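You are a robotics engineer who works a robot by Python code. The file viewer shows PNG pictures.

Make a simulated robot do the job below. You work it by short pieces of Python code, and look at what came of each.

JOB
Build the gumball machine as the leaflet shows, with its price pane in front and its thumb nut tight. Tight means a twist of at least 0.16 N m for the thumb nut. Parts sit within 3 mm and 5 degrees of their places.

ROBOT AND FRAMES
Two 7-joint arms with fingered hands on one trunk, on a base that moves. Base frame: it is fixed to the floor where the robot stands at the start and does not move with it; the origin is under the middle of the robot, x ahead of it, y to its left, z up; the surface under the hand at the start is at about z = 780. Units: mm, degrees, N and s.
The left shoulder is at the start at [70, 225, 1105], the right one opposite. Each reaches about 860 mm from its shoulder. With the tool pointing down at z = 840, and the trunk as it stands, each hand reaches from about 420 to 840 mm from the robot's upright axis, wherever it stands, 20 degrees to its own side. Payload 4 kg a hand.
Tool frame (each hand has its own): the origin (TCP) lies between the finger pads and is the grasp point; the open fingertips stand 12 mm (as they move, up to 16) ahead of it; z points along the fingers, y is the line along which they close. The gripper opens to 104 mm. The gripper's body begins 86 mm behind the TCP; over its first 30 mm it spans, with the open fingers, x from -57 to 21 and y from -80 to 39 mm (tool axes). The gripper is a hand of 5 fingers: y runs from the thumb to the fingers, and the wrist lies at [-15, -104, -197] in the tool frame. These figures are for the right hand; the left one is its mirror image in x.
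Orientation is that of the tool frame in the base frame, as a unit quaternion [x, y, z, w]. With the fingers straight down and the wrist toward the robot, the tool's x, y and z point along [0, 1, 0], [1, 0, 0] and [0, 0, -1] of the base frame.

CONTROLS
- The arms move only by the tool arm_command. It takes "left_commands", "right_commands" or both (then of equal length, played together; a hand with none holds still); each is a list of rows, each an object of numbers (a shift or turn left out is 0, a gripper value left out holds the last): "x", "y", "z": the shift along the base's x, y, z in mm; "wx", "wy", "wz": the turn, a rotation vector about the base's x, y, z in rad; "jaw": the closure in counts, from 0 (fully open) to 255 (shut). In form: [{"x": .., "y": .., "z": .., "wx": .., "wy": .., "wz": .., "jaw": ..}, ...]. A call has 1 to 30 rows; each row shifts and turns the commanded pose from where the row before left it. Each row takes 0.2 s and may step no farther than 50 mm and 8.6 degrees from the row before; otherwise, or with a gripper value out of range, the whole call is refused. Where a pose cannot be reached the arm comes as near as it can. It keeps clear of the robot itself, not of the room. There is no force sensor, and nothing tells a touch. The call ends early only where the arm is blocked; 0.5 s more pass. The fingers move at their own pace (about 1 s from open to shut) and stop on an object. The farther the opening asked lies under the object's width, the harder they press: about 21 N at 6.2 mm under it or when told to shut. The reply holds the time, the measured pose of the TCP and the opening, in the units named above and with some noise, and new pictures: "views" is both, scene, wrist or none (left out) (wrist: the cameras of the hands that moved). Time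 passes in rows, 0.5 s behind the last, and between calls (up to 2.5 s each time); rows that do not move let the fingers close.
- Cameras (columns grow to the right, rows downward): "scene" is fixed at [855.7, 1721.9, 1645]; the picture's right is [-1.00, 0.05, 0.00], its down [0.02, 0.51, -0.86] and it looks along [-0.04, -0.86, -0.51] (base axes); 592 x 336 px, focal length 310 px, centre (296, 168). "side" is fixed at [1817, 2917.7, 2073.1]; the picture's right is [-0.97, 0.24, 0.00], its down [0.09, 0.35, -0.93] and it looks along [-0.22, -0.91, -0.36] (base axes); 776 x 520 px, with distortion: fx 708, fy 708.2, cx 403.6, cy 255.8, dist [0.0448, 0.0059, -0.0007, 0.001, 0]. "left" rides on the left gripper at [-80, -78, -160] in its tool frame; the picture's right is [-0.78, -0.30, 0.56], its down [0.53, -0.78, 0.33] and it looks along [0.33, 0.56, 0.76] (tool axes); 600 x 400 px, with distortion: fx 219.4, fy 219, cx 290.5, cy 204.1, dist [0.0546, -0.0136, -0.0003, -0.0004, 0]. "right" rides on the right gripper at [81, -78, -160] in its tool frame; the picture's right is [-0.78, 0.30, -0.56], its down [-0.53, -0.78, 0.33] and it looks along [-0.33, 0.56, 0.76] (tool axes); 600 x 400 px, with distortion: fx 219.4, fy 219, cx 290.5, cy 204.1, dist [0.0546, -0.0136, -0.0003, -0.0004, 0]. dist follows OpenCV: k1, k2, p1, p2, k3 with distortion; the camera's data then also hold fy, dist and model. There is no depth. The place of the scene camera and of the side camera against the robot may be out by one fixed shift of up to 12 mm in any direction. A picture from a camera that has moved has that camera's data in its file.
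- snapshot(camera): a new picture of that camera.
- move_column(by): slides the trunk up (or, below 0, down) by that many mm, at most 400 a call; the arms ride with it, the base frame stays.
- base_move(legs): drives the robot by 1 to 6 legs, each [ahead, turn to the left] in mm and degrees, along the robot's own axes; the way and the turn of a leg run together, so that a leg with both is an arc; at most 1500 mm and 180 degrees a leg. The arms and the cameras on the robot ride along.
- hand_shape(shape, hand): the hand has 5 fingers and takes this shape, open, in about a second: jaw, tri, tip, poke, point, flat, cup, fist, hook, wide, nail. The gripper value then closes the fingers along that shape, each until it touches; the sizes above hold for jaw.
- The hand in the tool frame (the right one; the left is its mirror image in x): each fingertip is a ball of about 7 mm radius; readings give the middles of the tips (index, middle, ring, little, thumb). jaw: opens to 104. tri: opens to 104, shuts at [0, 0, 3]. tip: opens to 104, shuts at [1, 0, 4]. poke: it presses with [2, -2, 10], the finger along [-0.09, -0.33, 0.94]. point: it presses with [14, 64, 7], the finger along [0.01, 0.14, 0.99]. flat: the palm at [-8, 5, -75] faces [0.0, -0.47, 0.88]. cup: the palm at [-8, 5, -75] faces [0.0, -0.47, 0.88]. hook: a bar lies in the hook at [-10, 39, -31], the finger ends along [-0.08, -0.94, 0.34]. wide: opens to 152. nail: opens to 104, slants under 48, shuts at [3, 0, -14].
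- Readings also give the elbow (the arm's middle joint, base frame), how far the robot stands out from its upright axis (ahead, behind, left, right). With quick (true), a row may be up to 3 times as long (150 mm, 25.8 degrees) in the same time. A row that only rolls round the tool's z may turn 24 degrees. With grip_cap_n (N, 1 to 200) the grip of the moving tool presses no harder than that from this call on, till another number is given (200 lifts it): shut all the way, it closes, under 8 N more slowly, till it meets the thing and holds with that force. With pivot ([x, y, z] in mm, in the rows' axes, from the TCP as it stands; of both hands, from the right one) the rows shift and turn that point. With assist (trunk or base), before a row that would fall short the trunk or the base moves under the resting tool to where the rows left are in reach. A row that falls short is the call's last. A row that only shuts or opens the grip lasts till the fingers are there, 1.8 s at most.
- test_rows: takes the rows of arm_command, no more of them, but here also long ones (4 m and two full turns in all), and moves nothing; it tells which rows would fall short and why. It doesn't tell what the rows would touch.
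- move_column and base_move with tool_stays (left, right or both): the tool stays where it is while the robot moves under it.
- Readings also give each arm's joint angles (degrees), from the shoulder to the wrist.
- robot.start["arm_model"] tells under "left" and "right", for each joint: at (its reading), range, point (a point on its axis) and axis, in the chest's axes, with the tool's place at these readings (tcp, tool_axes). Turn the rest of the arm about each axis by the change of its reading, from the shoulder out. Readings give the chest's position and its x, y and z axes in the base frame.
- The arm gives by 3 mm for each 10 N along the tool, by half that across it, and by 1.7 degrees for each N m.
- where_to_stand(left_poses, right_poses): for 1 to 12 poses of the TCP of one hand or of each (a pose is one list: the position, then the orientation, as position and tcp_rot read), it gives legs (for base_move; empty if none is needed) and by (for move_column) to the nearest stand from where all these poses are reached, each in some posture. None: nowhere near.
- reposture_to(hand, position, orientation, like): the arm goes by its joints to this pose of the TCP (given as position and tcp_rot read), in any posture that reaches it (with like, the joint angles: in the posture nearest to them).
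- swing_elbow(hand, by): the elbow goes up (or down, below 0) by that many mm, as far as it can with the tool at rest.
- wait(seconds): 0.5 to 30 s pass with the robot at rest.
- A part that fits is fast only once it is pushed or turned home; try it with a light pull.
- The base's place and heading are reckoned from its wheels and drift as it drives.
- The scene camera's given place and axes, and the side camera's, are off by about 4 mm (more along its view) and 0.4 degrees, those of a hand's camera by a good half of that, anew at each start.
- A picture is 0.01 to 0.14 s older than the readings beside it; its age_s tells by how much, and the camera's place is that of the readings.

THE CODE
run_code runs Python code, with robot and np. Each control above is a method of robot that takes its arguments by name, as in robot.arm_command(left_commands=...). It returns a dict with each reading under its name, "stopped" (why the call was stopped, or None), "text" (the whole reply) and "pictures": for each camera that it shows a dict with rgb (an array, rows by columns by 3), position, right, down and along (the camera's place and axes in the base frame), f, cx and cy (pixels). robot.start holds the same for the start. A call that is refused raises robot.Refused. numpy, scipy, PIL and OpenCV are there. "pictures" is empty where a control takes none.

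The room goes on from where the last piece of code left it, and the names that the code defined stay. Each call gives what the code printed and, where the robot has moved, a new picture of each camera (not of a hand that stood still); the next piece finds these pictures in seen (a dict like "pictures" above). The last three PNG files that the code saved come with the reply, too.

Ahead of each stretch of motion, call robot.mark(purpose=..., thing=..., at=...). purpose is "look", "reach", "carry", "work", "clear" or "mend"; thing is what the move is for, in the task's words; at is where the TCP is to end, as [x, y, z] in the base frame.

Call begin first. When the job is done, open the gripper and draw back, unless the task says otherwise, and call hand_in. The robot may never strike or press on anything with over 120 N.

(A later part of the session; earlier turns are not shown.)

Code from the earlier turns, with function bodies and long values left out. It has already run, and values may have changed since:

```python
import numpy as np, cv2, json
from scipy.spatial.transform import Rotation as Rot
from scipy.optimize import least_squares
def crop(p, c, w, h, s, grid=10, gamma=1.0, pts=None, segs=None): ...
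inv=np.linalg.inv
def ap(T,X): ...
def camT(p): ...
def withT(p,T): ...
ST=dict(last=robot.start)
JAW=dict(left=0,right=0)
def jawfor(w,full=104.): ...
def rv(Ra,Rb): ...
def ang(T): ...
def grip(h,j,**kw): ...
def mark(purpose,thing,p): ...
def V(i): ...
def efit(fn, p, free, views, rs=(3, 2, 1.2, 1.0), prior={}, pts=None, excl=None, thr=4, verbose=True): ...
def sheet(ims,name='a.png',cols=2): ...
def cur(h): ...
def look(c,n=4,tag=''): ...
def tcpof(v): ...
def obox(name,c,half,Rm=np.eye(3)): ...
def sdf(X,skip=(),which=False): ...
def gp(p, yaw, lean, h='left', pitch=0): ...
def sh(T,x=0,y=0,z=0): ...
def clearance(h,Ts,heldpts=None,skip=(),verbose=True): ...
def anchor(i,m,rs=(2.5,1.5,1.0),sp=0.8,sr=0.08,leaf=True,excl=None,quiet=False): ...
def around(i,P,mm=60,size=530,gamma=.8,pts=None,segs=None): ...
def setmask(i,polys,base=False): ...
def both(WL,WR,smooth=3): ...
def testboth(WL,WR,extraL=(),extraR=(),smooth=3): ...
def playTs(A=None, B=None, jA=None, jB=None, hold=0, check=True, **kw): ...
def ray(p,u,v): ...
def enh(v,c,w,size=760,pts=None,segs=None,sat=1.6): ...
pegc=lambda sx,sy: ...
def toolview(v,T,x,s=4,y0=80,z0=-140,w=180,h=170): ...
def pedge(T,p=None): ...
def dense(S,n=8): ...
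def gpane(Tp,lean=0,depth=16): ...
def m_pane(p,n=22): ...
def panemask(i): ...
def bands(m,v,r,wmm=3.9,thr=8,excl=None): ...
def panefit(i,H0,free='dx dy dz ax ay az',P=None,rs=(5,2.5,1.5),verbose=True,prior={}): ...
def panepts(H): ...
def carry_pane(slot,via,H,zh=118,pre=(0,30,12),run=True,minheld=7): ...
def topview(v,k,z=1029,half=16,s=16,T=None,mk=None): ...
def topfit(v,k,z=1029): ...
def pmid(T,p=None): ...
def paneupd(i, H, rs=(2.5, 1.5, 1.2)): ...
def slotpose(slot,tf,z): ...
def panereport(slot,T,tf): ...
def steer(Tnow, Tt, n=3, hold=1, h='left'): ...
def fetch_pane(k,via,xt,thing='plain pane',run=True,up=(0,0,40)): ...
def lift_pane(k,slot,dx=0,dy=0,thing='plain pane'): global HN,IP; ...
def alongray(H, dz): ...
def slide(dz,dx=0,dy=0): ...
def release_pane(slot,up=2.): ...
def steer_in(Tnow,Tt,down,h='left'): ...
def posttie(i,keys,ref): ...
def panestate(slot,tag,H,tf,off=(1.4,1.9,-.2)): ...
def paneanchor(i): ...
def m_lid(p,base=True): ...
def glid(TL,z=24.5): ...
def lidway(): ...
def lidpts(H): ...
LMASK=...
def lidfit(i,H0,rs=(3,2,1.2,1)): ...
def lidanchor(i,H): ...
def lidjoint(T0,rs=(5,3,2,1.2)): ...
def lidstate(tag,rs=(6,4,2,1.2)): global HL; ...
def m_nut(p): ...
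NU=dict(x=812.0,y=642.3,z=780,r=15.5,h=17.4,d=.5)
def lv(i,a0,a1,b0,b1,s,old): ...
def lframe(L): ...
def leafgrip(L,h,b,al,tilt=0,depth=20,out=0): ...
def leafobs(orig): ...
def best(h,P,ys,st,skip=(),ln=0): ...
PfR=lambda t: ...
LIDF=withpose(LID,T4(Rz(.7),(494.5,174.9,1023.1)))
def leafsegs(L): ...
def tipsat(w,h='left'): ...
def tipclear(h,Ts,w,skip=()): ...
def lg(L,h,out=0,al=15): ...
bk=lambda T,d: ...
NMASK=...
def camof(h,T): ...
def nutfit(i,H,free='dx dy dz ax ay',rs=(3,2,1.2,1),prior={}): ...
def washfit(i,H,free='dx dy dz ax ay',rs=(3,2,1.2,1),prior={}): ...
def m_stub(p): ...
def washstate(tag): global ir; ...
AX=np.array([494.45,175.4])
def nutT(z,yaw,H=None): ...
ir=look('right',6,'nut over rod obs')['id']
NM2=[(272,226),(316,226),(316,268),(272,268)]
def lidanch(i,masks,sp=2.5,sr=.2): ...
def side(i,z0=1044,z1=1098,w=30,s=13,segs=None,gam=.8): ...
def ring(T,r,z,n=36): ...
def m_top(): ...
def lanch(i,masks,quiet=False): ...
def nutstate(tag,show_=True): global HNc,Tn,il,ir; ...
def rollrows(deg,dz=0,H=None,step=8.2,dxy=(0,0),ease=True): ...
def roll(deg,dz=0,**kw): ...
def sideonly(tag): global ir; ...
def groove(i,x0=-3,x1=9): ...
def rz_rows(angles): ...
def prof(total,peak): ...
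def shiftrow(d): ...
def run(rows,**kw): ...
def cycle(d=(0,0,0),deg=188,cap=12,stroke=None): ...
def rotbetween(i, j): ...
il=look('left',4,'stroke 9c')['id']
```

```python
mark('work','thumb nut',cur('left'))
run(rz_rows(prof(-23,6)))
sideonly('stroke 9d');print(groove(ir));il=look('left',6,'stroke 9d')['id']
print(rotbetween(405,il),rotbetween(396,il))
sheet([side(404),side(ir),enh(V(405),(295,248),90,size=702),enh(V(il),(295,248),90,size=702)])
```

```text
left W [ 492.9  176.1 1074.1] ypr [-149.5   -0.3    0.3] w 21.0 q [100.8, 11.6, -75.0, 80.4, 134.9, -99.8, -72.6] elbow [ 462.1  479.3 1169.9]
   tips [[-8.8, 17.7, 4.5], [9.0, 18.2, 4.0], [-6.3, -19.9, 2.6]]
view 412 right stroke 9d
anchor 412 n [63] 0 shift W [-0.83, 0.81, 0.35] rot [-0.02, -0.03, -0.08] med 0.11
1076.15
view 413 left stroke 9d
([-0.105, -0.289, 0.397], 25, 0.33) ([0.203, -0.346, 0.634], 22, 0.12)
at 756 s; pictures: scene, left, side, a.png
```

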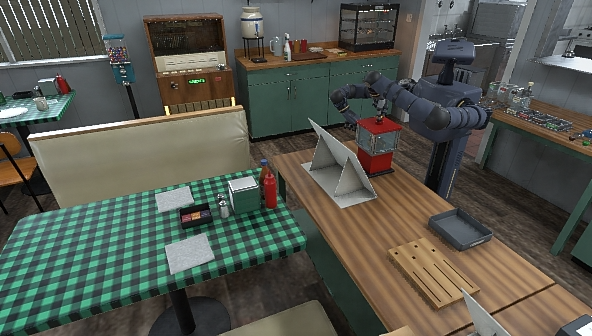

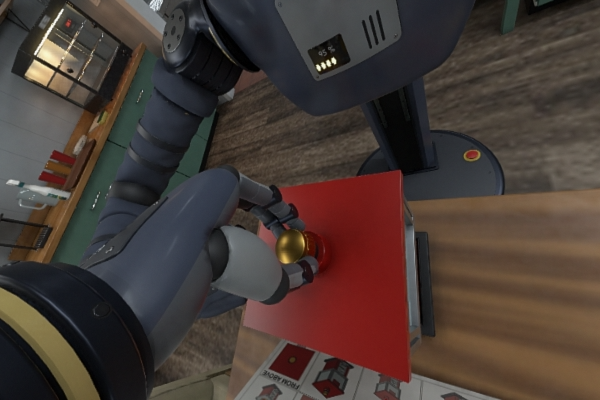

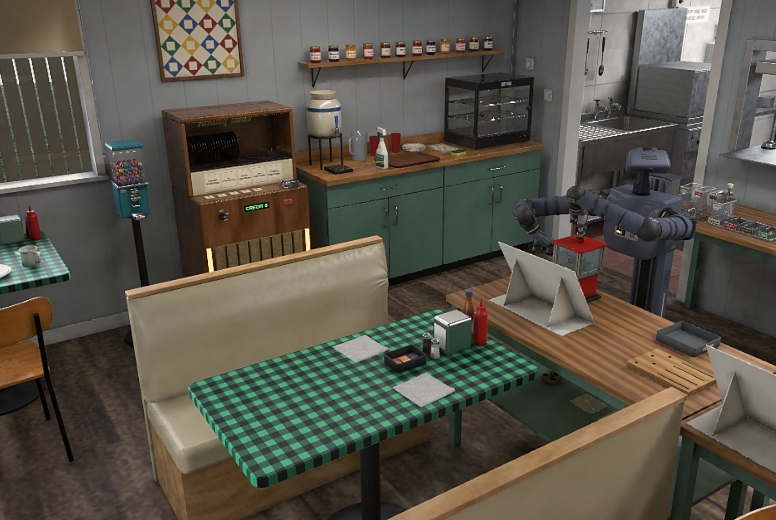

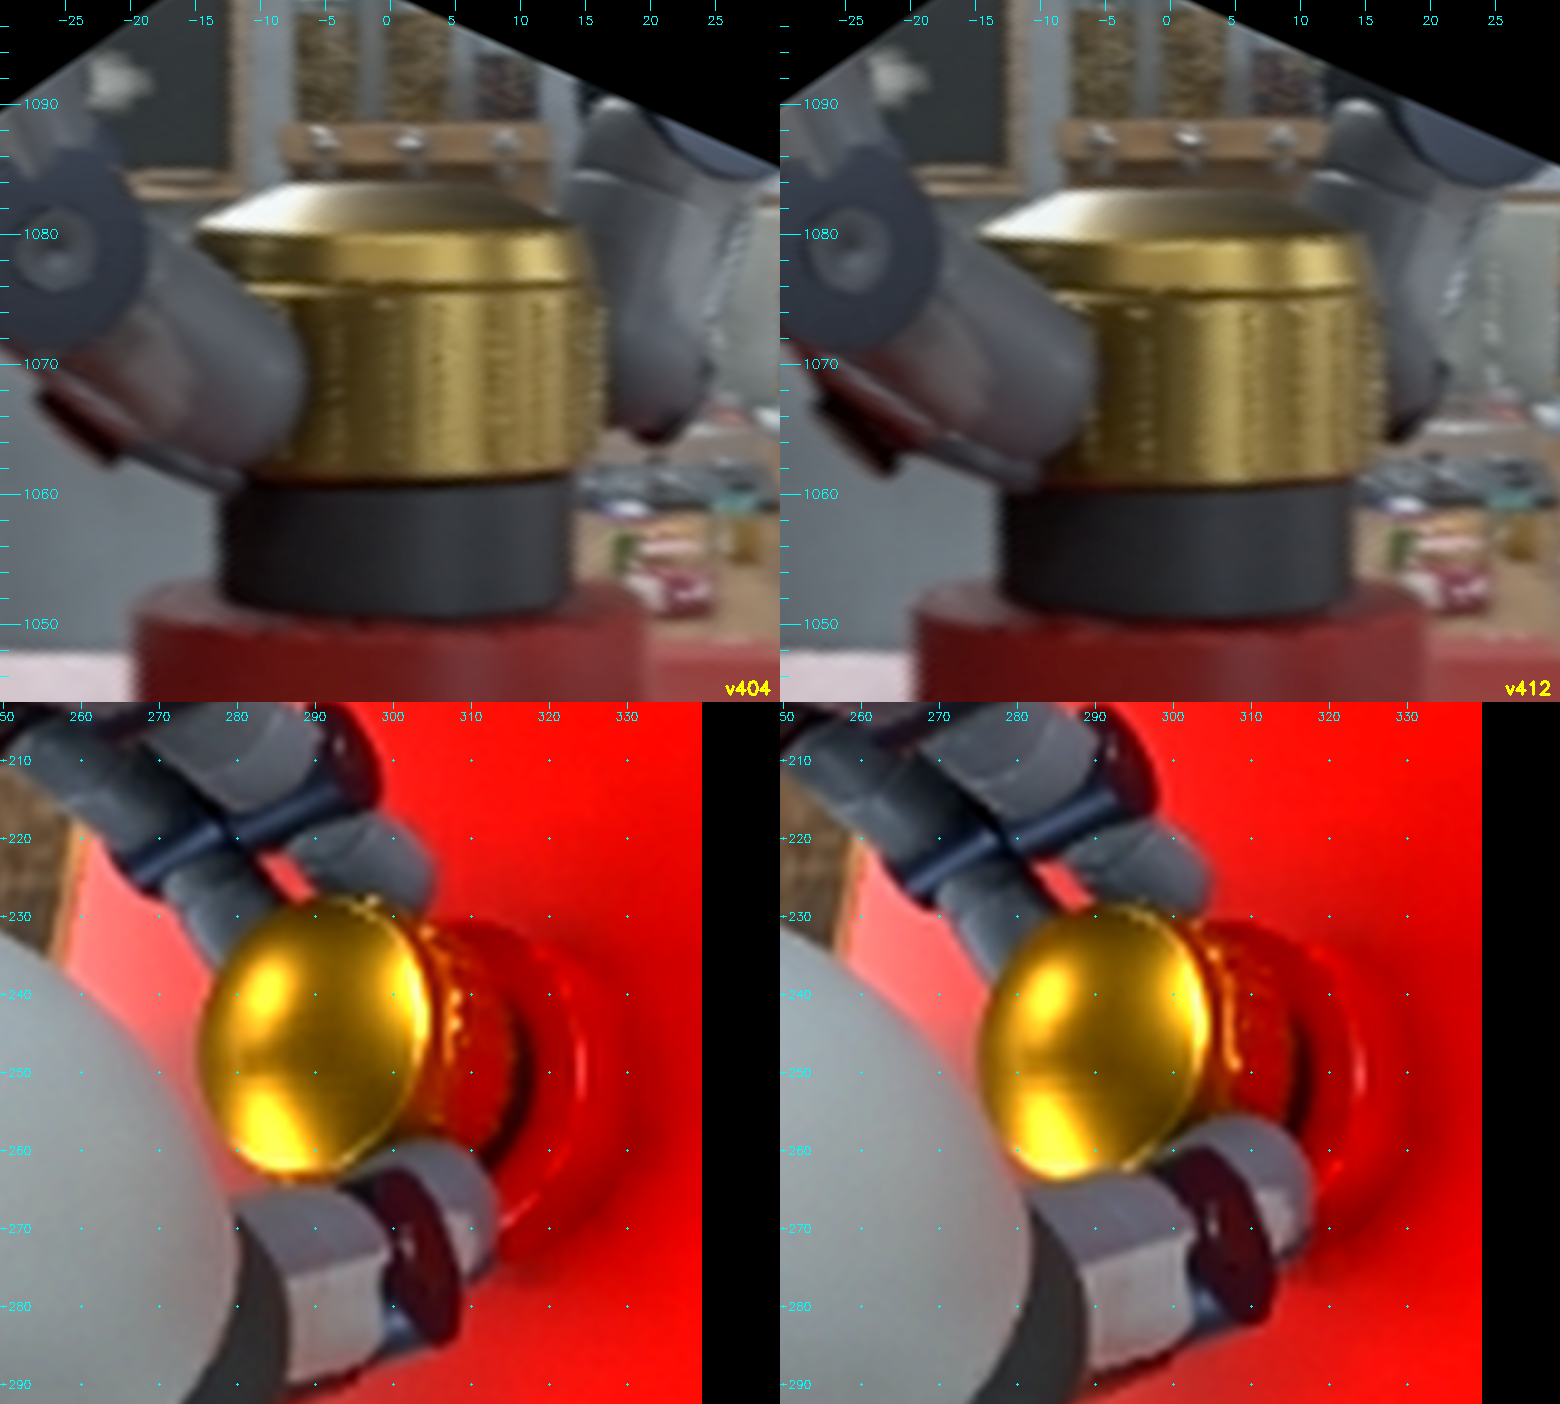

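```python
qa=np.array(ST['last']['left_joint angles']);Ta=cur('left')
mark('work','thumb nut',cur('left'))
grip('left',jawfor(43))
qb=np.array(ST['last']['left_joint angles'])
il2=look('left',6,'released 9')['id'];sideonly('released 9');print(groove(ir))
print('springback',rotbetween(413,il2),'readings',np.degrees(rv(Ta[:3,:3],cur('left')[:3,:3])),cur('left')[:3,3]-Ta[:3,3],qb-qa)
print('vs unloaded',rotbetween(405,il2),rotbetween(396,il2))
sheet([side(412),side(ir)])
```

```text
left W [ 495.1  175.5 1074.1] ypr [-150.    -0.4    0.1] w 42.7 q [100.9, 11.1, -75.0, 79.9, 134.8, -100.3, -72.9] elbow [ 462.8  477.3 1168.9]
   tips [[-8.5, 28.6, 4.0], [9.0, 27.9, 4.3], [25.2, -7.1, -56.9], [36.1, -7.5, -64.0], [-0.2, -29.2, 3.4]]
view 414 left released 9
view 415 right released 9
anchor 415 n [63] 0 shift W [0.07, 0.45, -0.2] rot [0.0, -0.02, -0.04] med 0.08
1076.15
springback ([0.268, -0.152, -0.394], 14, 9.42) readings [ 0.2 -0.  -0.5] [ 2.2 -0.5 -0. ] [ 0.1 -0.5  0.  -0.5 -0.1 -0.5 -0.3]
vs unloaded ([0.19, -0.382, -0.044], 24, 0.03) ([0.495, -0.405, 0.166], 22, 0.04)
at 757 s; pictures: scene, left, side, a.png
```

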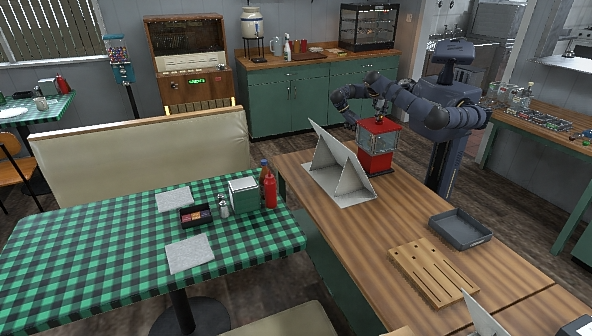

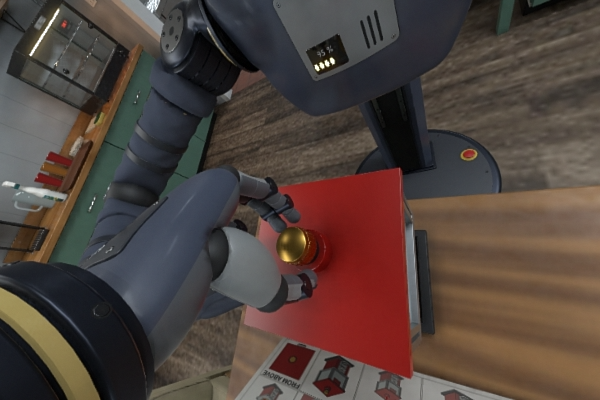

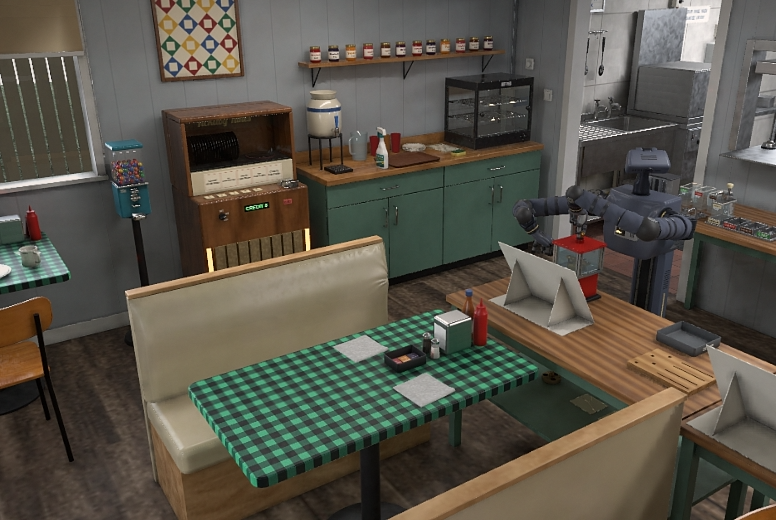

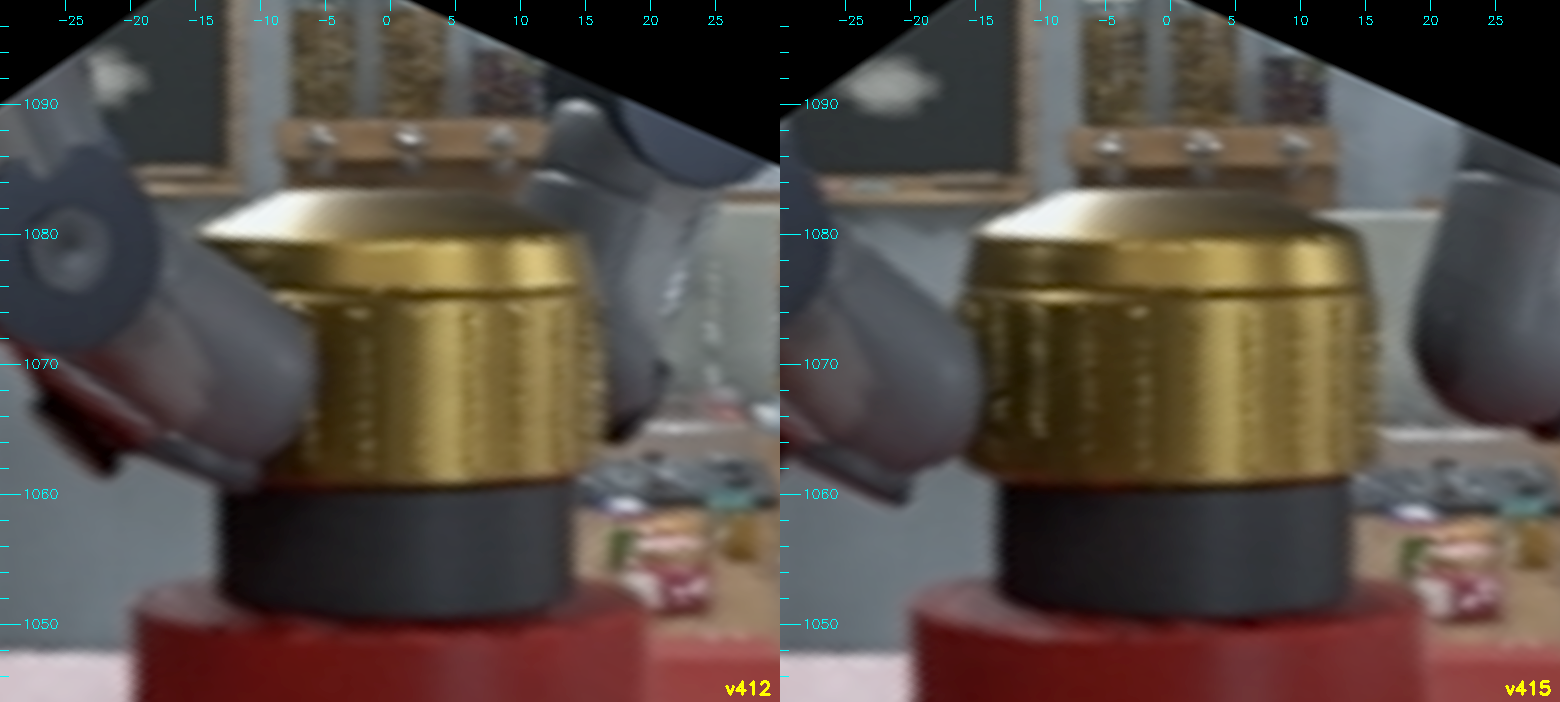

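```python
for i in(405,413,414):
    lanch(i,[LMASK if i==414 else NMASK,NM2],quiet=True);Tt=tcpof(V(i));setmask(i,[LMASK if i==414 else NMASK])
    q=efit(m_nut,dict(NU,x=AX[0],y=AX[1],z=1062.3),'x y',[V(i)],rs=(3,2,1.2),verbose=False)
    print(i,'tcp',Tt[:3,3],ang(Tt),'nut',round(q['x'],1),round(q['y'],1),'in tool',ap(inv(Tt),[q['x'],q['y'],1062.3]))
```

```text
405 tcp [ 493.9  176.  1075.9] [-149.6   -0.     0.1] nut 494.2 175.1 in tool [ 1.   0.2 13.6]
413 tcp [ 493.3  176.1 1075.9] [-149.1   -0.3    0.2] nut 494.3 175.1 in tool [ 1.3 -0.4 13.6]
414 tcp [ 495.3  175.6 1075.7] [-149.6   -0.4   -0. ] nut 494.5 175.5 in tool [-0.4  0.8 13.4]
at 757 s; pictures: none, as the robot has not moved
```

```python
mark('work','thumb nut',sh(cur('left'),-.8,-.2,0))
run([shiftrow((-.8,-.2,0))]+rz_rows(prof(30,15))+[dict(jaw=255)]+rz_rows(prof(-30,5)),grip_cap_n=17)
sideonly('snug');print(groove(ir));il=look('left',6,'snug')['id'];ISN=il;Ta=cur('left')
print([rotbetween(k,il) for k in(396,405,414)])
sheet([side(415),side(ir),enh(V(413),(295,248),90,size=702),enh(V(il),(295,248),90,size=702)])
```

```text
left W [ 492.3  175.5 1074.5] ypr [-149.6   -0.1    0.1] w 21.8 q [101.2, 11.4, -75.2, 80.1, 135.4, -99.9, -72.5] elbow [ 460.7  479.5 1171.1]
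   tips [[-8.1, 19.1, 3.8], [9.6, 16.2, 3.2], [-7.5, -19.8, 2.7]]
view 416 right snug
anchor 416 n [61] 0 shift W [0.13, 0.43, -0.25] rot [0.05, -0.02, -0.02] med 0.09
1076.15
view 417 left snug
[([-0.414, 0.036, 0.657], 22, 0.42), ([-0.021, -0.054, 0.375], 26, 0.1), ([-0.21, 0.318, 0.436], 23, 0.17)]
at 761 s; pictures: scene, left, side, a.png
```

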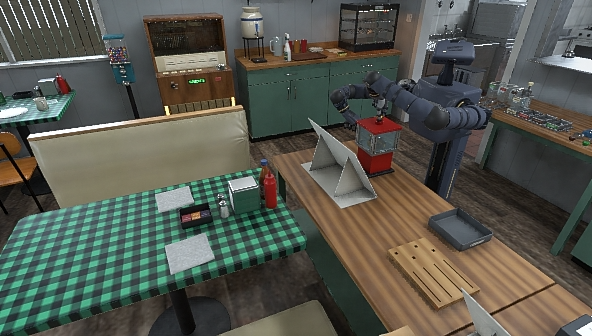

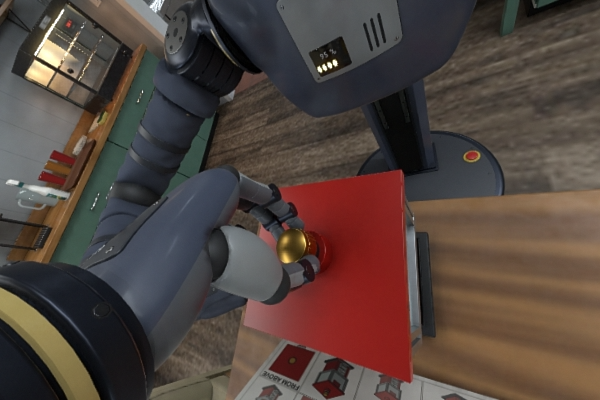

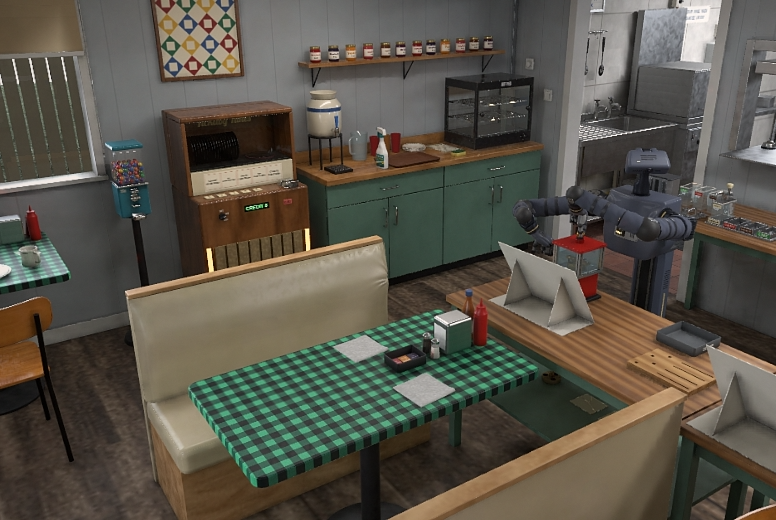

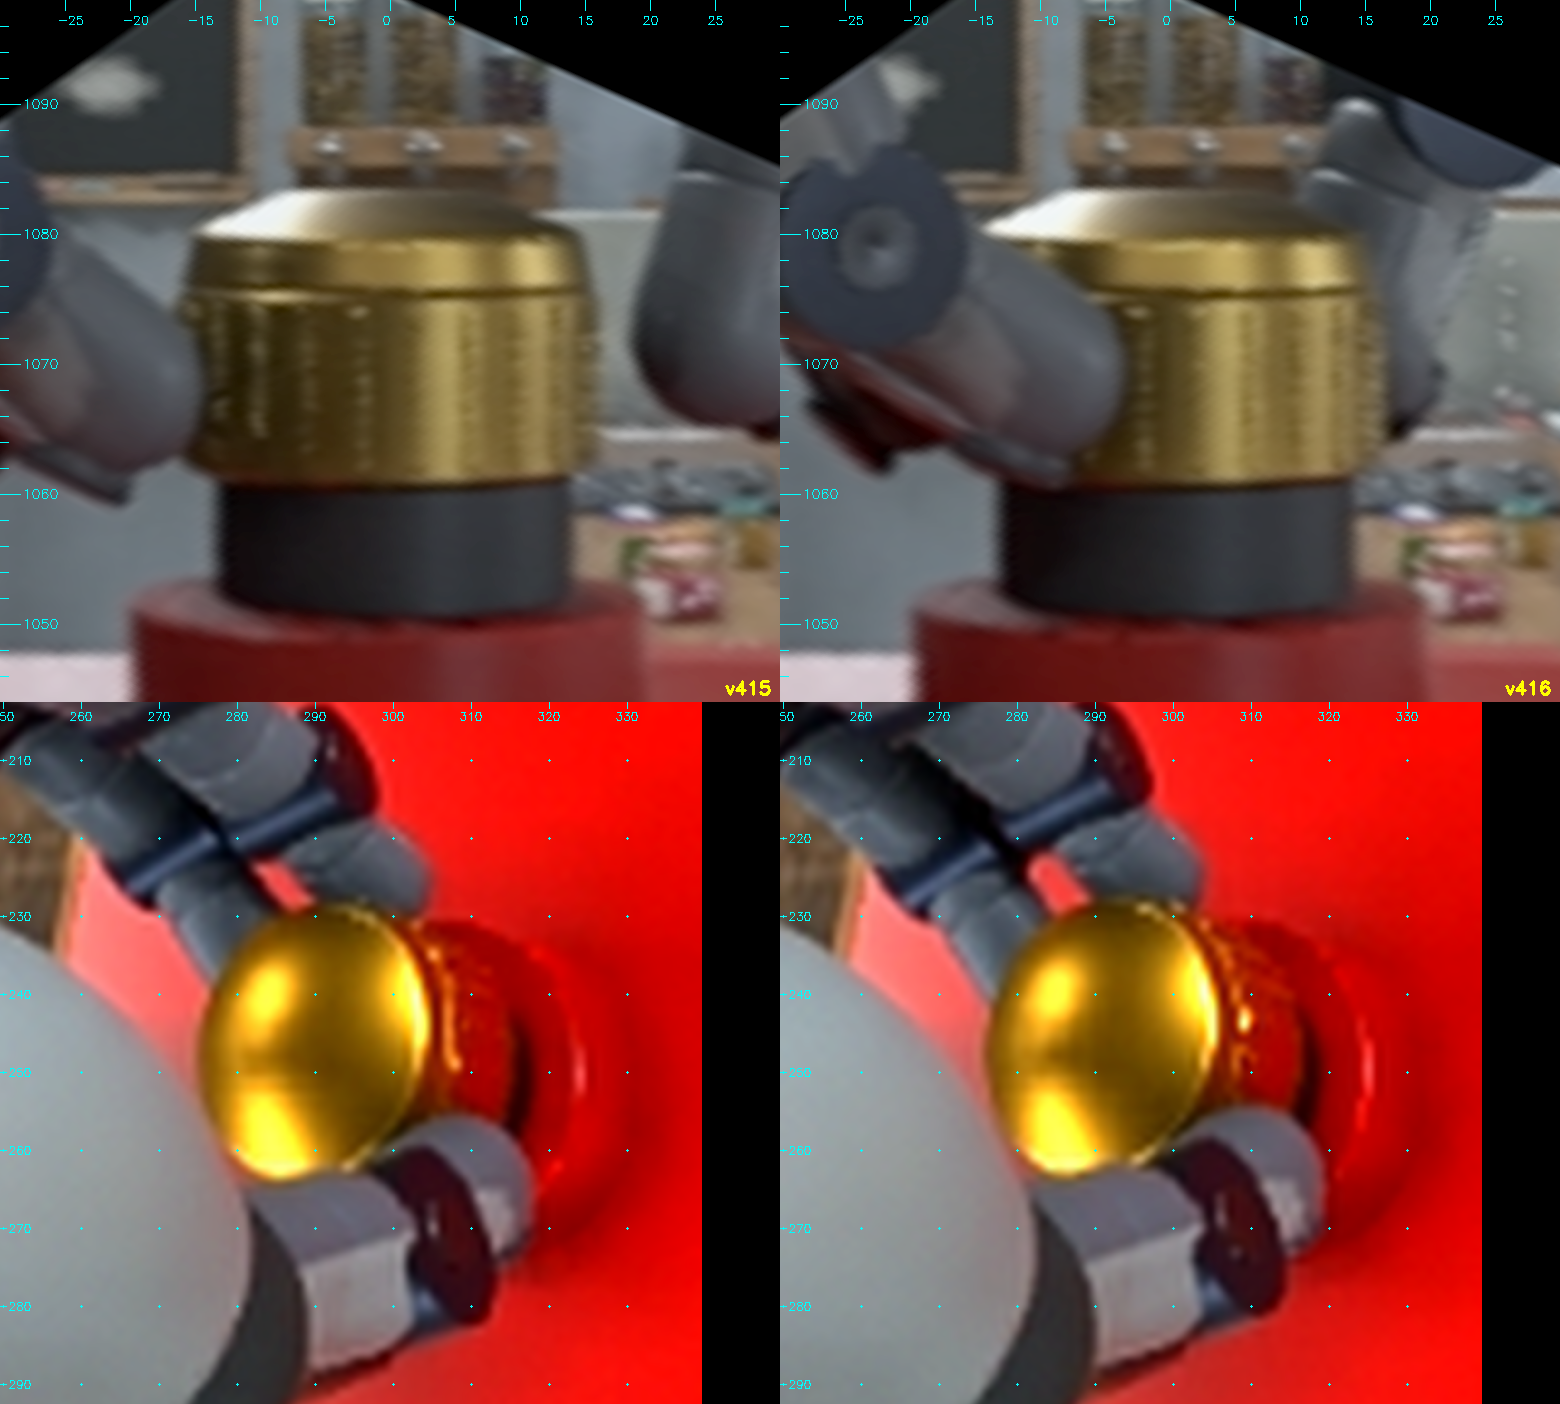

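```python
qa=np.array(ST['last']['left_joint angles'])
mark('clear','thumb nut',sh(cur('left'),z=45))
grip('left',jawfor(46))
qb=np.array(ST['last']['left_joint angles'])
il2=look('left',6,'released snug')['id'];sideonly('released snug');print(groove(ir))
print('readings',np.degrees(rv(Ta[:3,:3],cur('left')[:3,:3])),cur('left')[:3,3]-Ta[:3,3],qb-qa)
print([(rotbetween(k,ISN),rotbetween(k,il2)) for k in(396,405,414)])
for i in(ISN,il2):
    mk_=NMASK if i==ISN else LMASK
    lanch(i,[mk_,NM2],quiet=True);Tt=tcpof(V(i));print(i,'tcp',Tt[:3,3],ang(Tt))
sheet([side(415),side(ir)])
```

```text
left W [ 492.6  175.  1074.3] ypr [-150.2   -0.2    0. ] w 46.1 q [101.2, 11.1, -75.2, 79.9, 135.4, -100.3, -72.9] elbow [ 460.3  478.2 1171.3]
   tips [[-8.9, 29.7, 4.4], [9.2, 30.2, 3.5], [25.0, -5.9, -57.4], [36.9, -7.8, -63.3], [0.9, -30.9, 2.6]]
view 418 left released snug
view 419 right released snug
anchor 419 n [63] 0 shift W [0.07, 0.46, -0.19] rot [0.02, -0.02, -0.03] med 0.08
1076.15
readings [ 0.1 -0.  -0.6] [ 0.3 -0.4 -0.1] [ 0.  -0.3  0.  -0.2  0.  -0.4 -0.4]
[(([-0.414, 0.036, 0.657], 22, 0.42), ([0.449, -0.066, 0.058], 22, 0.04)), (([-0.021, -0.054, 0.375], 26, 0.1), ([0.136, -0.047, -0.165], 26, 0.03)), (([-0.21, 0.318, 0.436], 23, 0.17), ([-0.058, 0.324, -0.101], 23, 0.03))]
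417 tcp [ 493.8  175.6 1075.6] [-149.1    0.2    0.5]
418 tcp [ 493.8  175.3 1075.6] [-149.6   -0.1   -0.1]
at 763 s; pictures: scene, left, side, a.png
```

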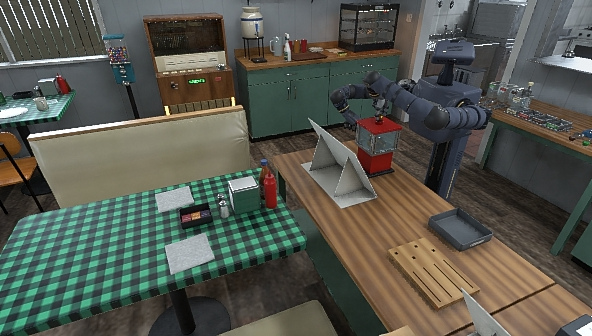

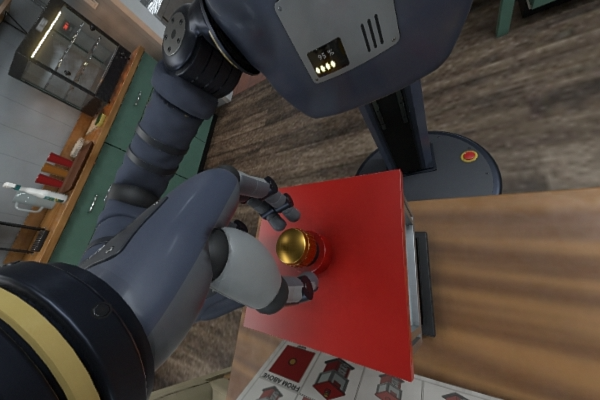

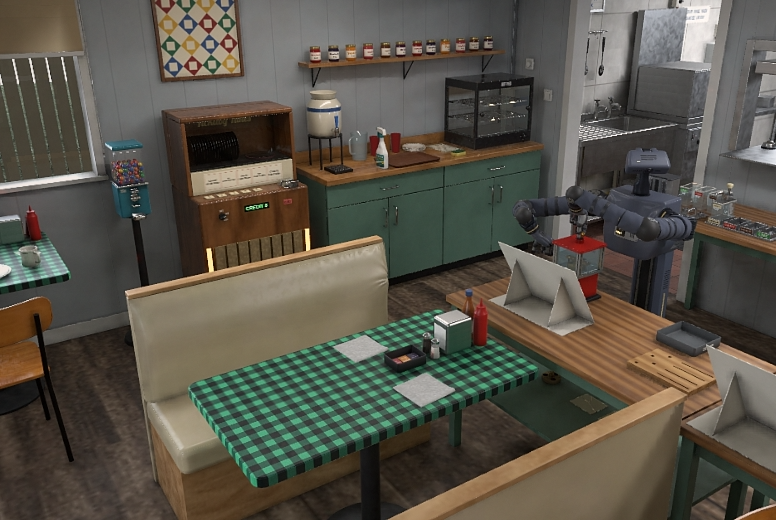

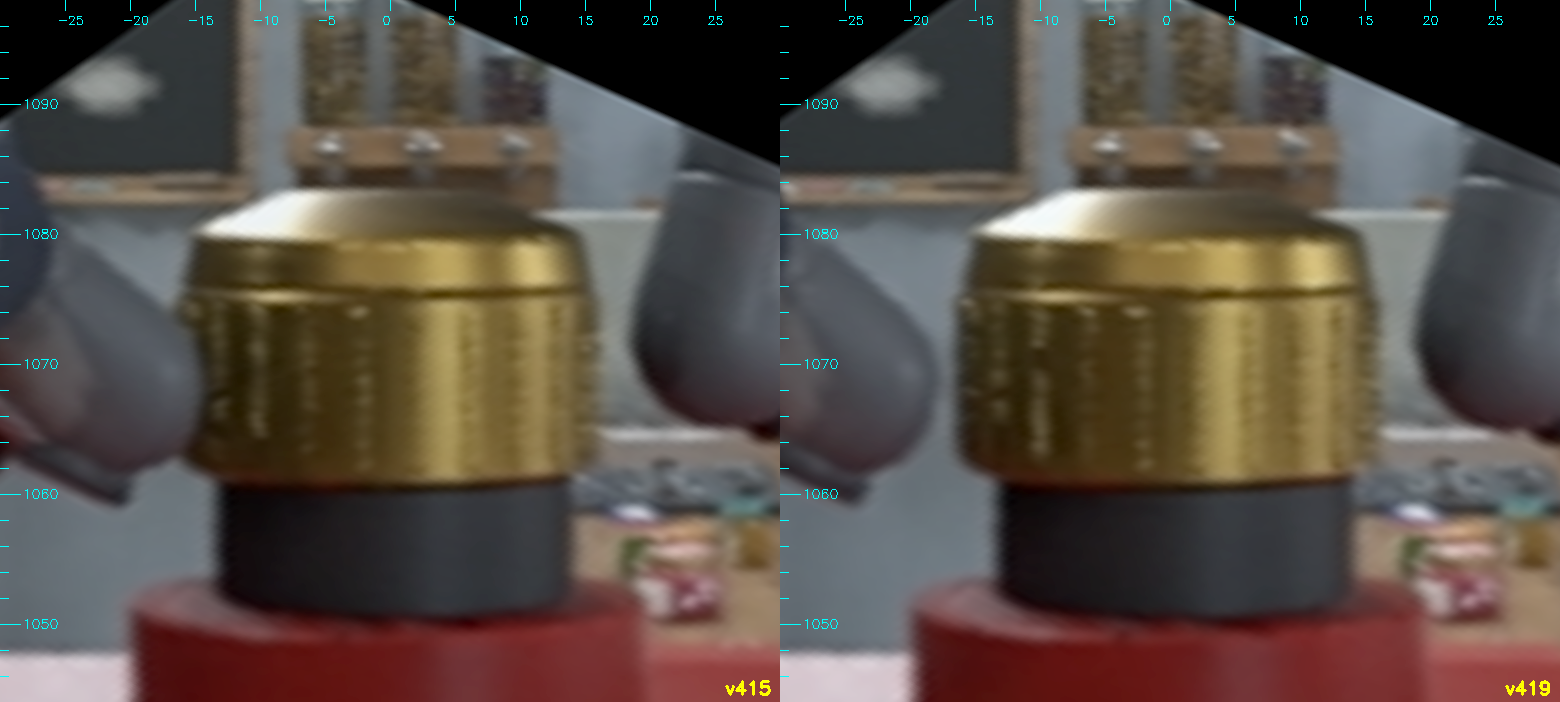

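```python
obox('nut',(494.5,175.4,1073),(14,14,11))
Tc=cur('left');LE=gp((515,385,1130),-75,0);RE=gp((480,-75,955),112,5,'right',0)
WL=[(sh(Tc,z=48),14,None),(gp((505,280,1135),-112,0),25,jawfor(80)),(LE,25,0)]
WR=[(RE,10,0)]
A_,B_=both(WL,WR)
for h,X in(('left',A_),('right',B_)): clearance(h,X,None);print(tipclear(h,X[:5],46),tipclear(h,X[5:],100))
ok=testboth(WL,WR);assert ok
mark('clear','thumb nut',LE)
n=len(A_)-1;jA=[JAW['left']]*5+list(np.linspace(JAW['left'],0,n-5));jB=[JAW['right']]*3+list(np.linspace(JAW['right'],0,n-3))
playTs(list(A_[1:]),list(B_[1:]),jA,jB,hold=1)
il=look('left',6,'final')['id'];ir=look('right',6,'final')['id']
sheet([crop(V(il),(300,200),600,400,2,grid=0,gamma=.85),crop(V(ir),(300,200),600,400,2,grid=0,gamma=.85)],cols=1)
```

```text
hand [23, 26, 35, 48, 60, 67, 70, 73, 80, 91, 106, 123, 136, 146, 159, 169, 174]
held [0, 0, 0, 0, 0, 0, 0, 0, 0, 0, 0, 0, 0, 0, 0, 0, 0]
[1, 1, 1, 9, 20] [39, 36, 35, 35, 41, 51, 65, 81, 90, 97, 105, 108]
hand [46, 47, 52, 58, 64, 71, 76, 82, 87, 93, 98, 104, 110, 116, 122, 127, 129]
held [0, 0, 0, 0, 0, 0, 0, 0, 0, 0, 0, 0, 0, 0, 0, 0, 0]
[49, 50, 55, 60, 66] [50, 55, 61, 67, 72, 76, 80, 84, 89, 93, 97, 98]
every row is in reach
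left 
left W [ 516.7  383.4 1130.5] ypr [-75.1   0.1   0.1] w 102.4 q [112.2, 56.0, -78.2, 102.9, 126.1, -81.9, -23.5] elbow [ 310.7  682.9 1184.8]
   err [ 1.7 -1.6  0.5] [-0.1 -0.2 -0.1]
right W [478.2 -74.6 954.8] ypr [112.3  -0.1   5.3] w 98.5 q [71.6, 72.9, -60.1, 111.2, 125.8, -93.9, -64.2] elbow [ 305.2 -341.4 1077.4]
   err [-1.8  0.4 -0.2] [-0.2  0.2  0.3]
view 420 left final
view 421 right final
at 767 s; pictures: scene, right, left, side, a.png
```

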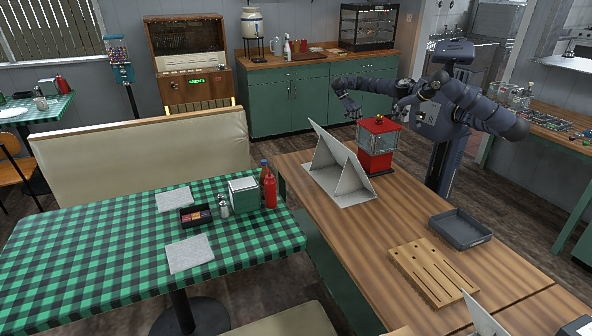

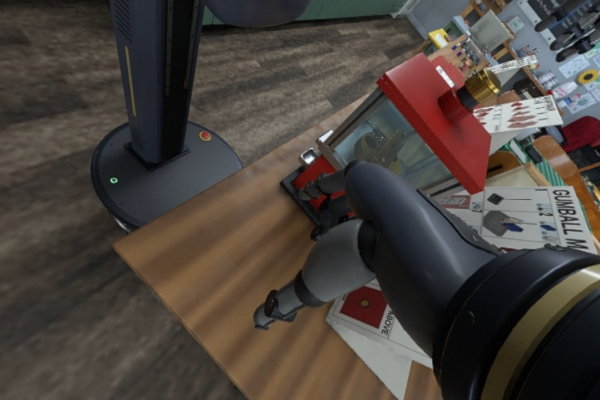

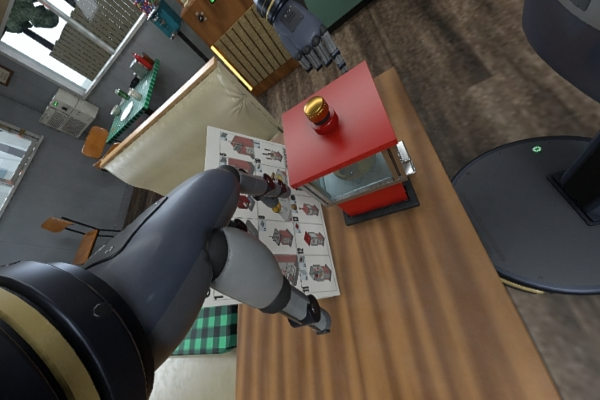

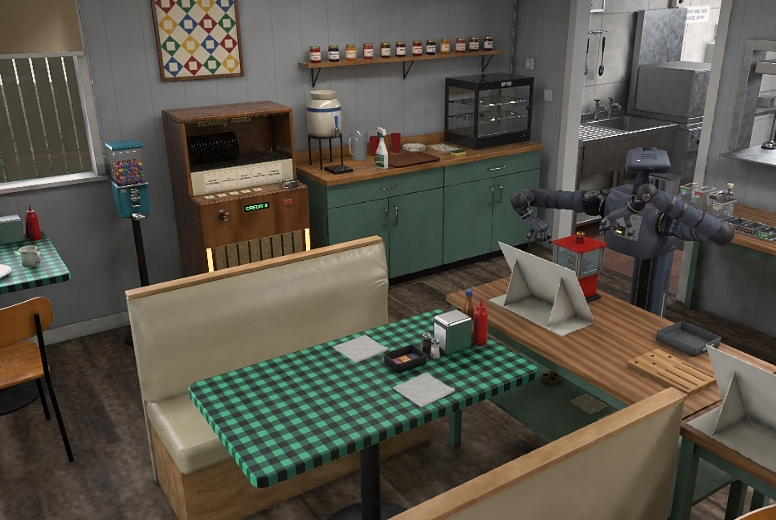

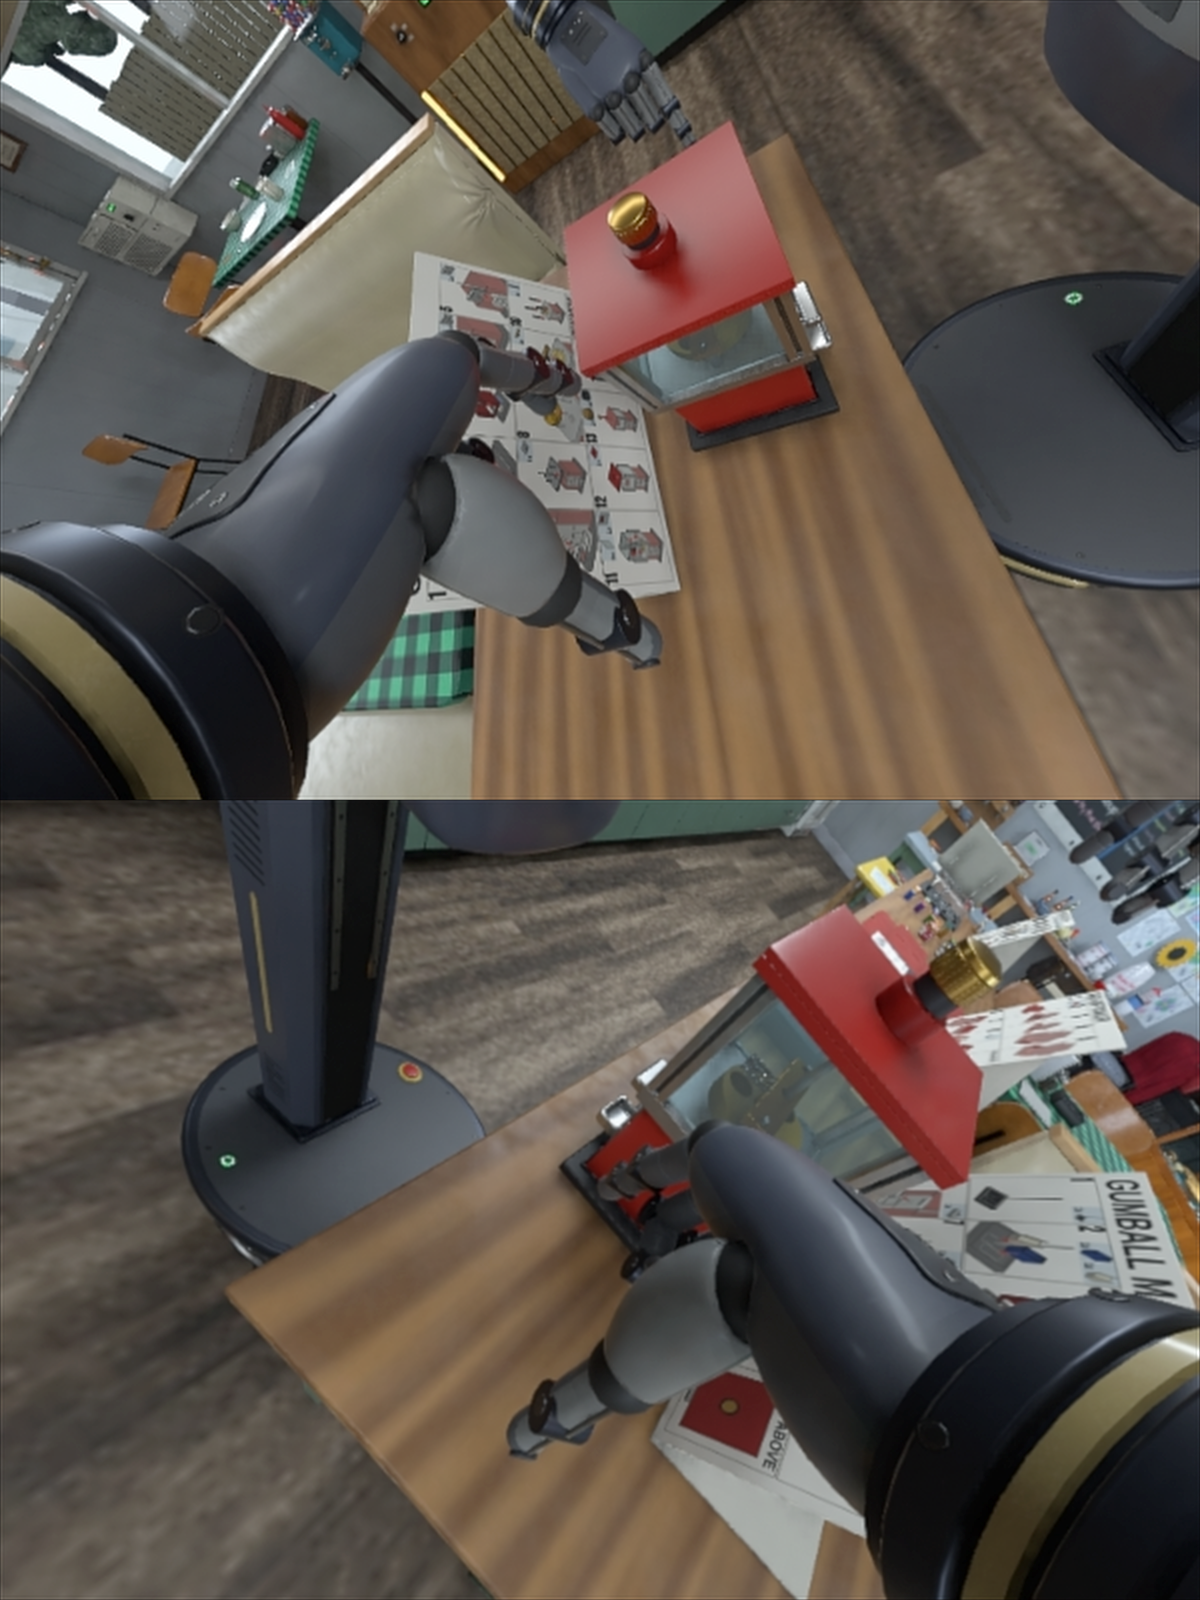

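```python
s0=robot.start['pictures'];print(list(s0))
now=robot.snapshot(camera='scene')['pictures']['scene'];nside=robot.snapshot(camera='side')['pictures']['side']
up=lambda p,b,s:cv2.resize(np.ascontiguousarray(p['rgb'][b[1]:b[3],b[0]:b[2]]),None,fx=s,fy=s,interpolation=cv2.INTER_LANCZOS4)
ims=[up(s0['scene'],(170,90,560,336),2),up(now,(170,90,560,336),2)]
if 'side' in s0: ims+=[up(s0['side'],(386,220,776,466),2),up(nside,(386,220,776,466),2)]
sheet(ims,'a.png')
setmask(420,[LMASK]);anchor(420,[m_lid(LIDF)],rs=(4,2.5,1.5,1),sp=3,sr=.1,leaf=False,excl=['hole','bossfoot'])
sheet([around(i,(416,174,860),60,size=500) for i in(359,420,421,338,409,407)],'b.png',cols=3)
```

```text
['scene', 'right', 'left', 'side']
anchor 420 n [96] 0 shift W [0.45, 0.58, 0.3] rot [-0.04, 0.01, -0.37] med 0.12
at 767 s; pictures: a.png, b.png
```

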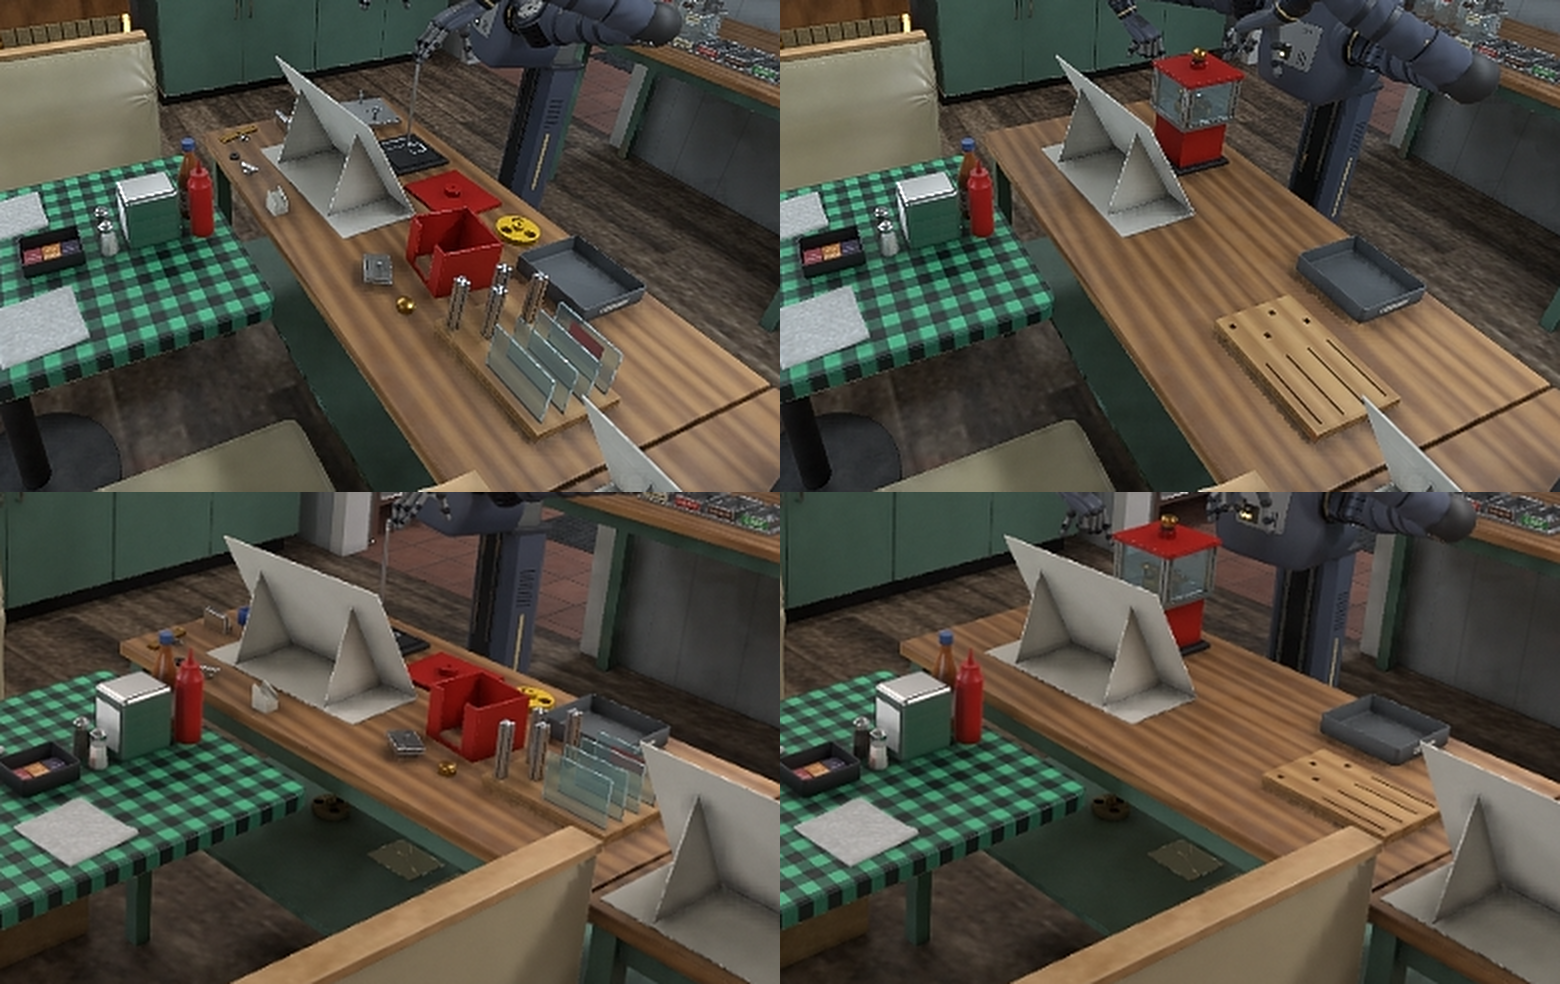

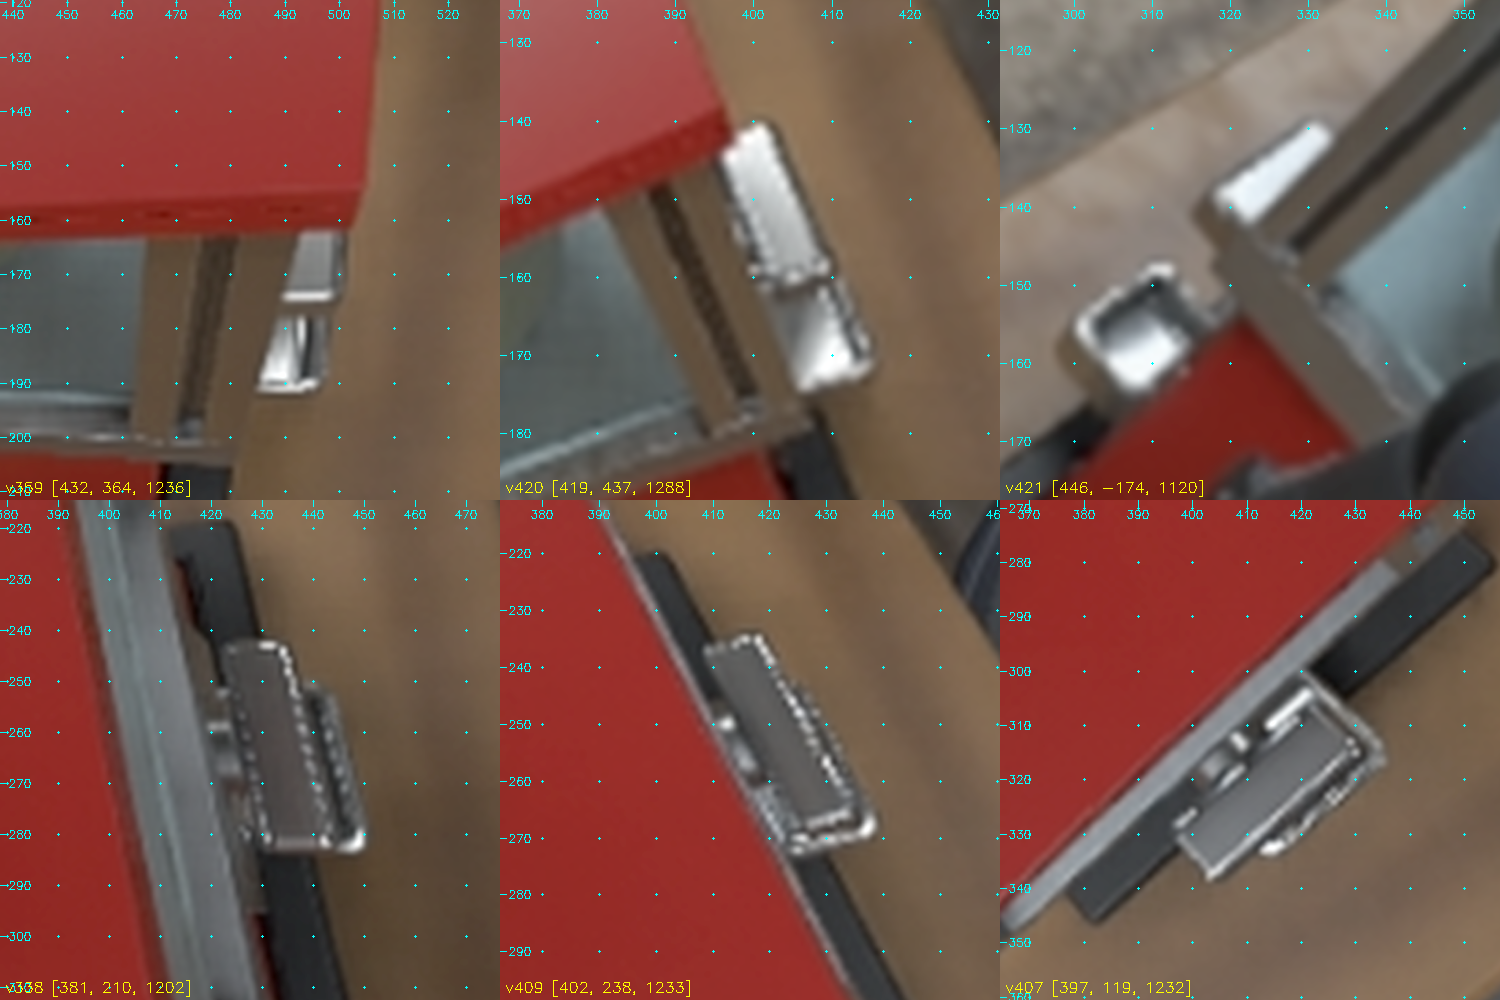

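Request:
hand_in()

```text
Handed in.
```

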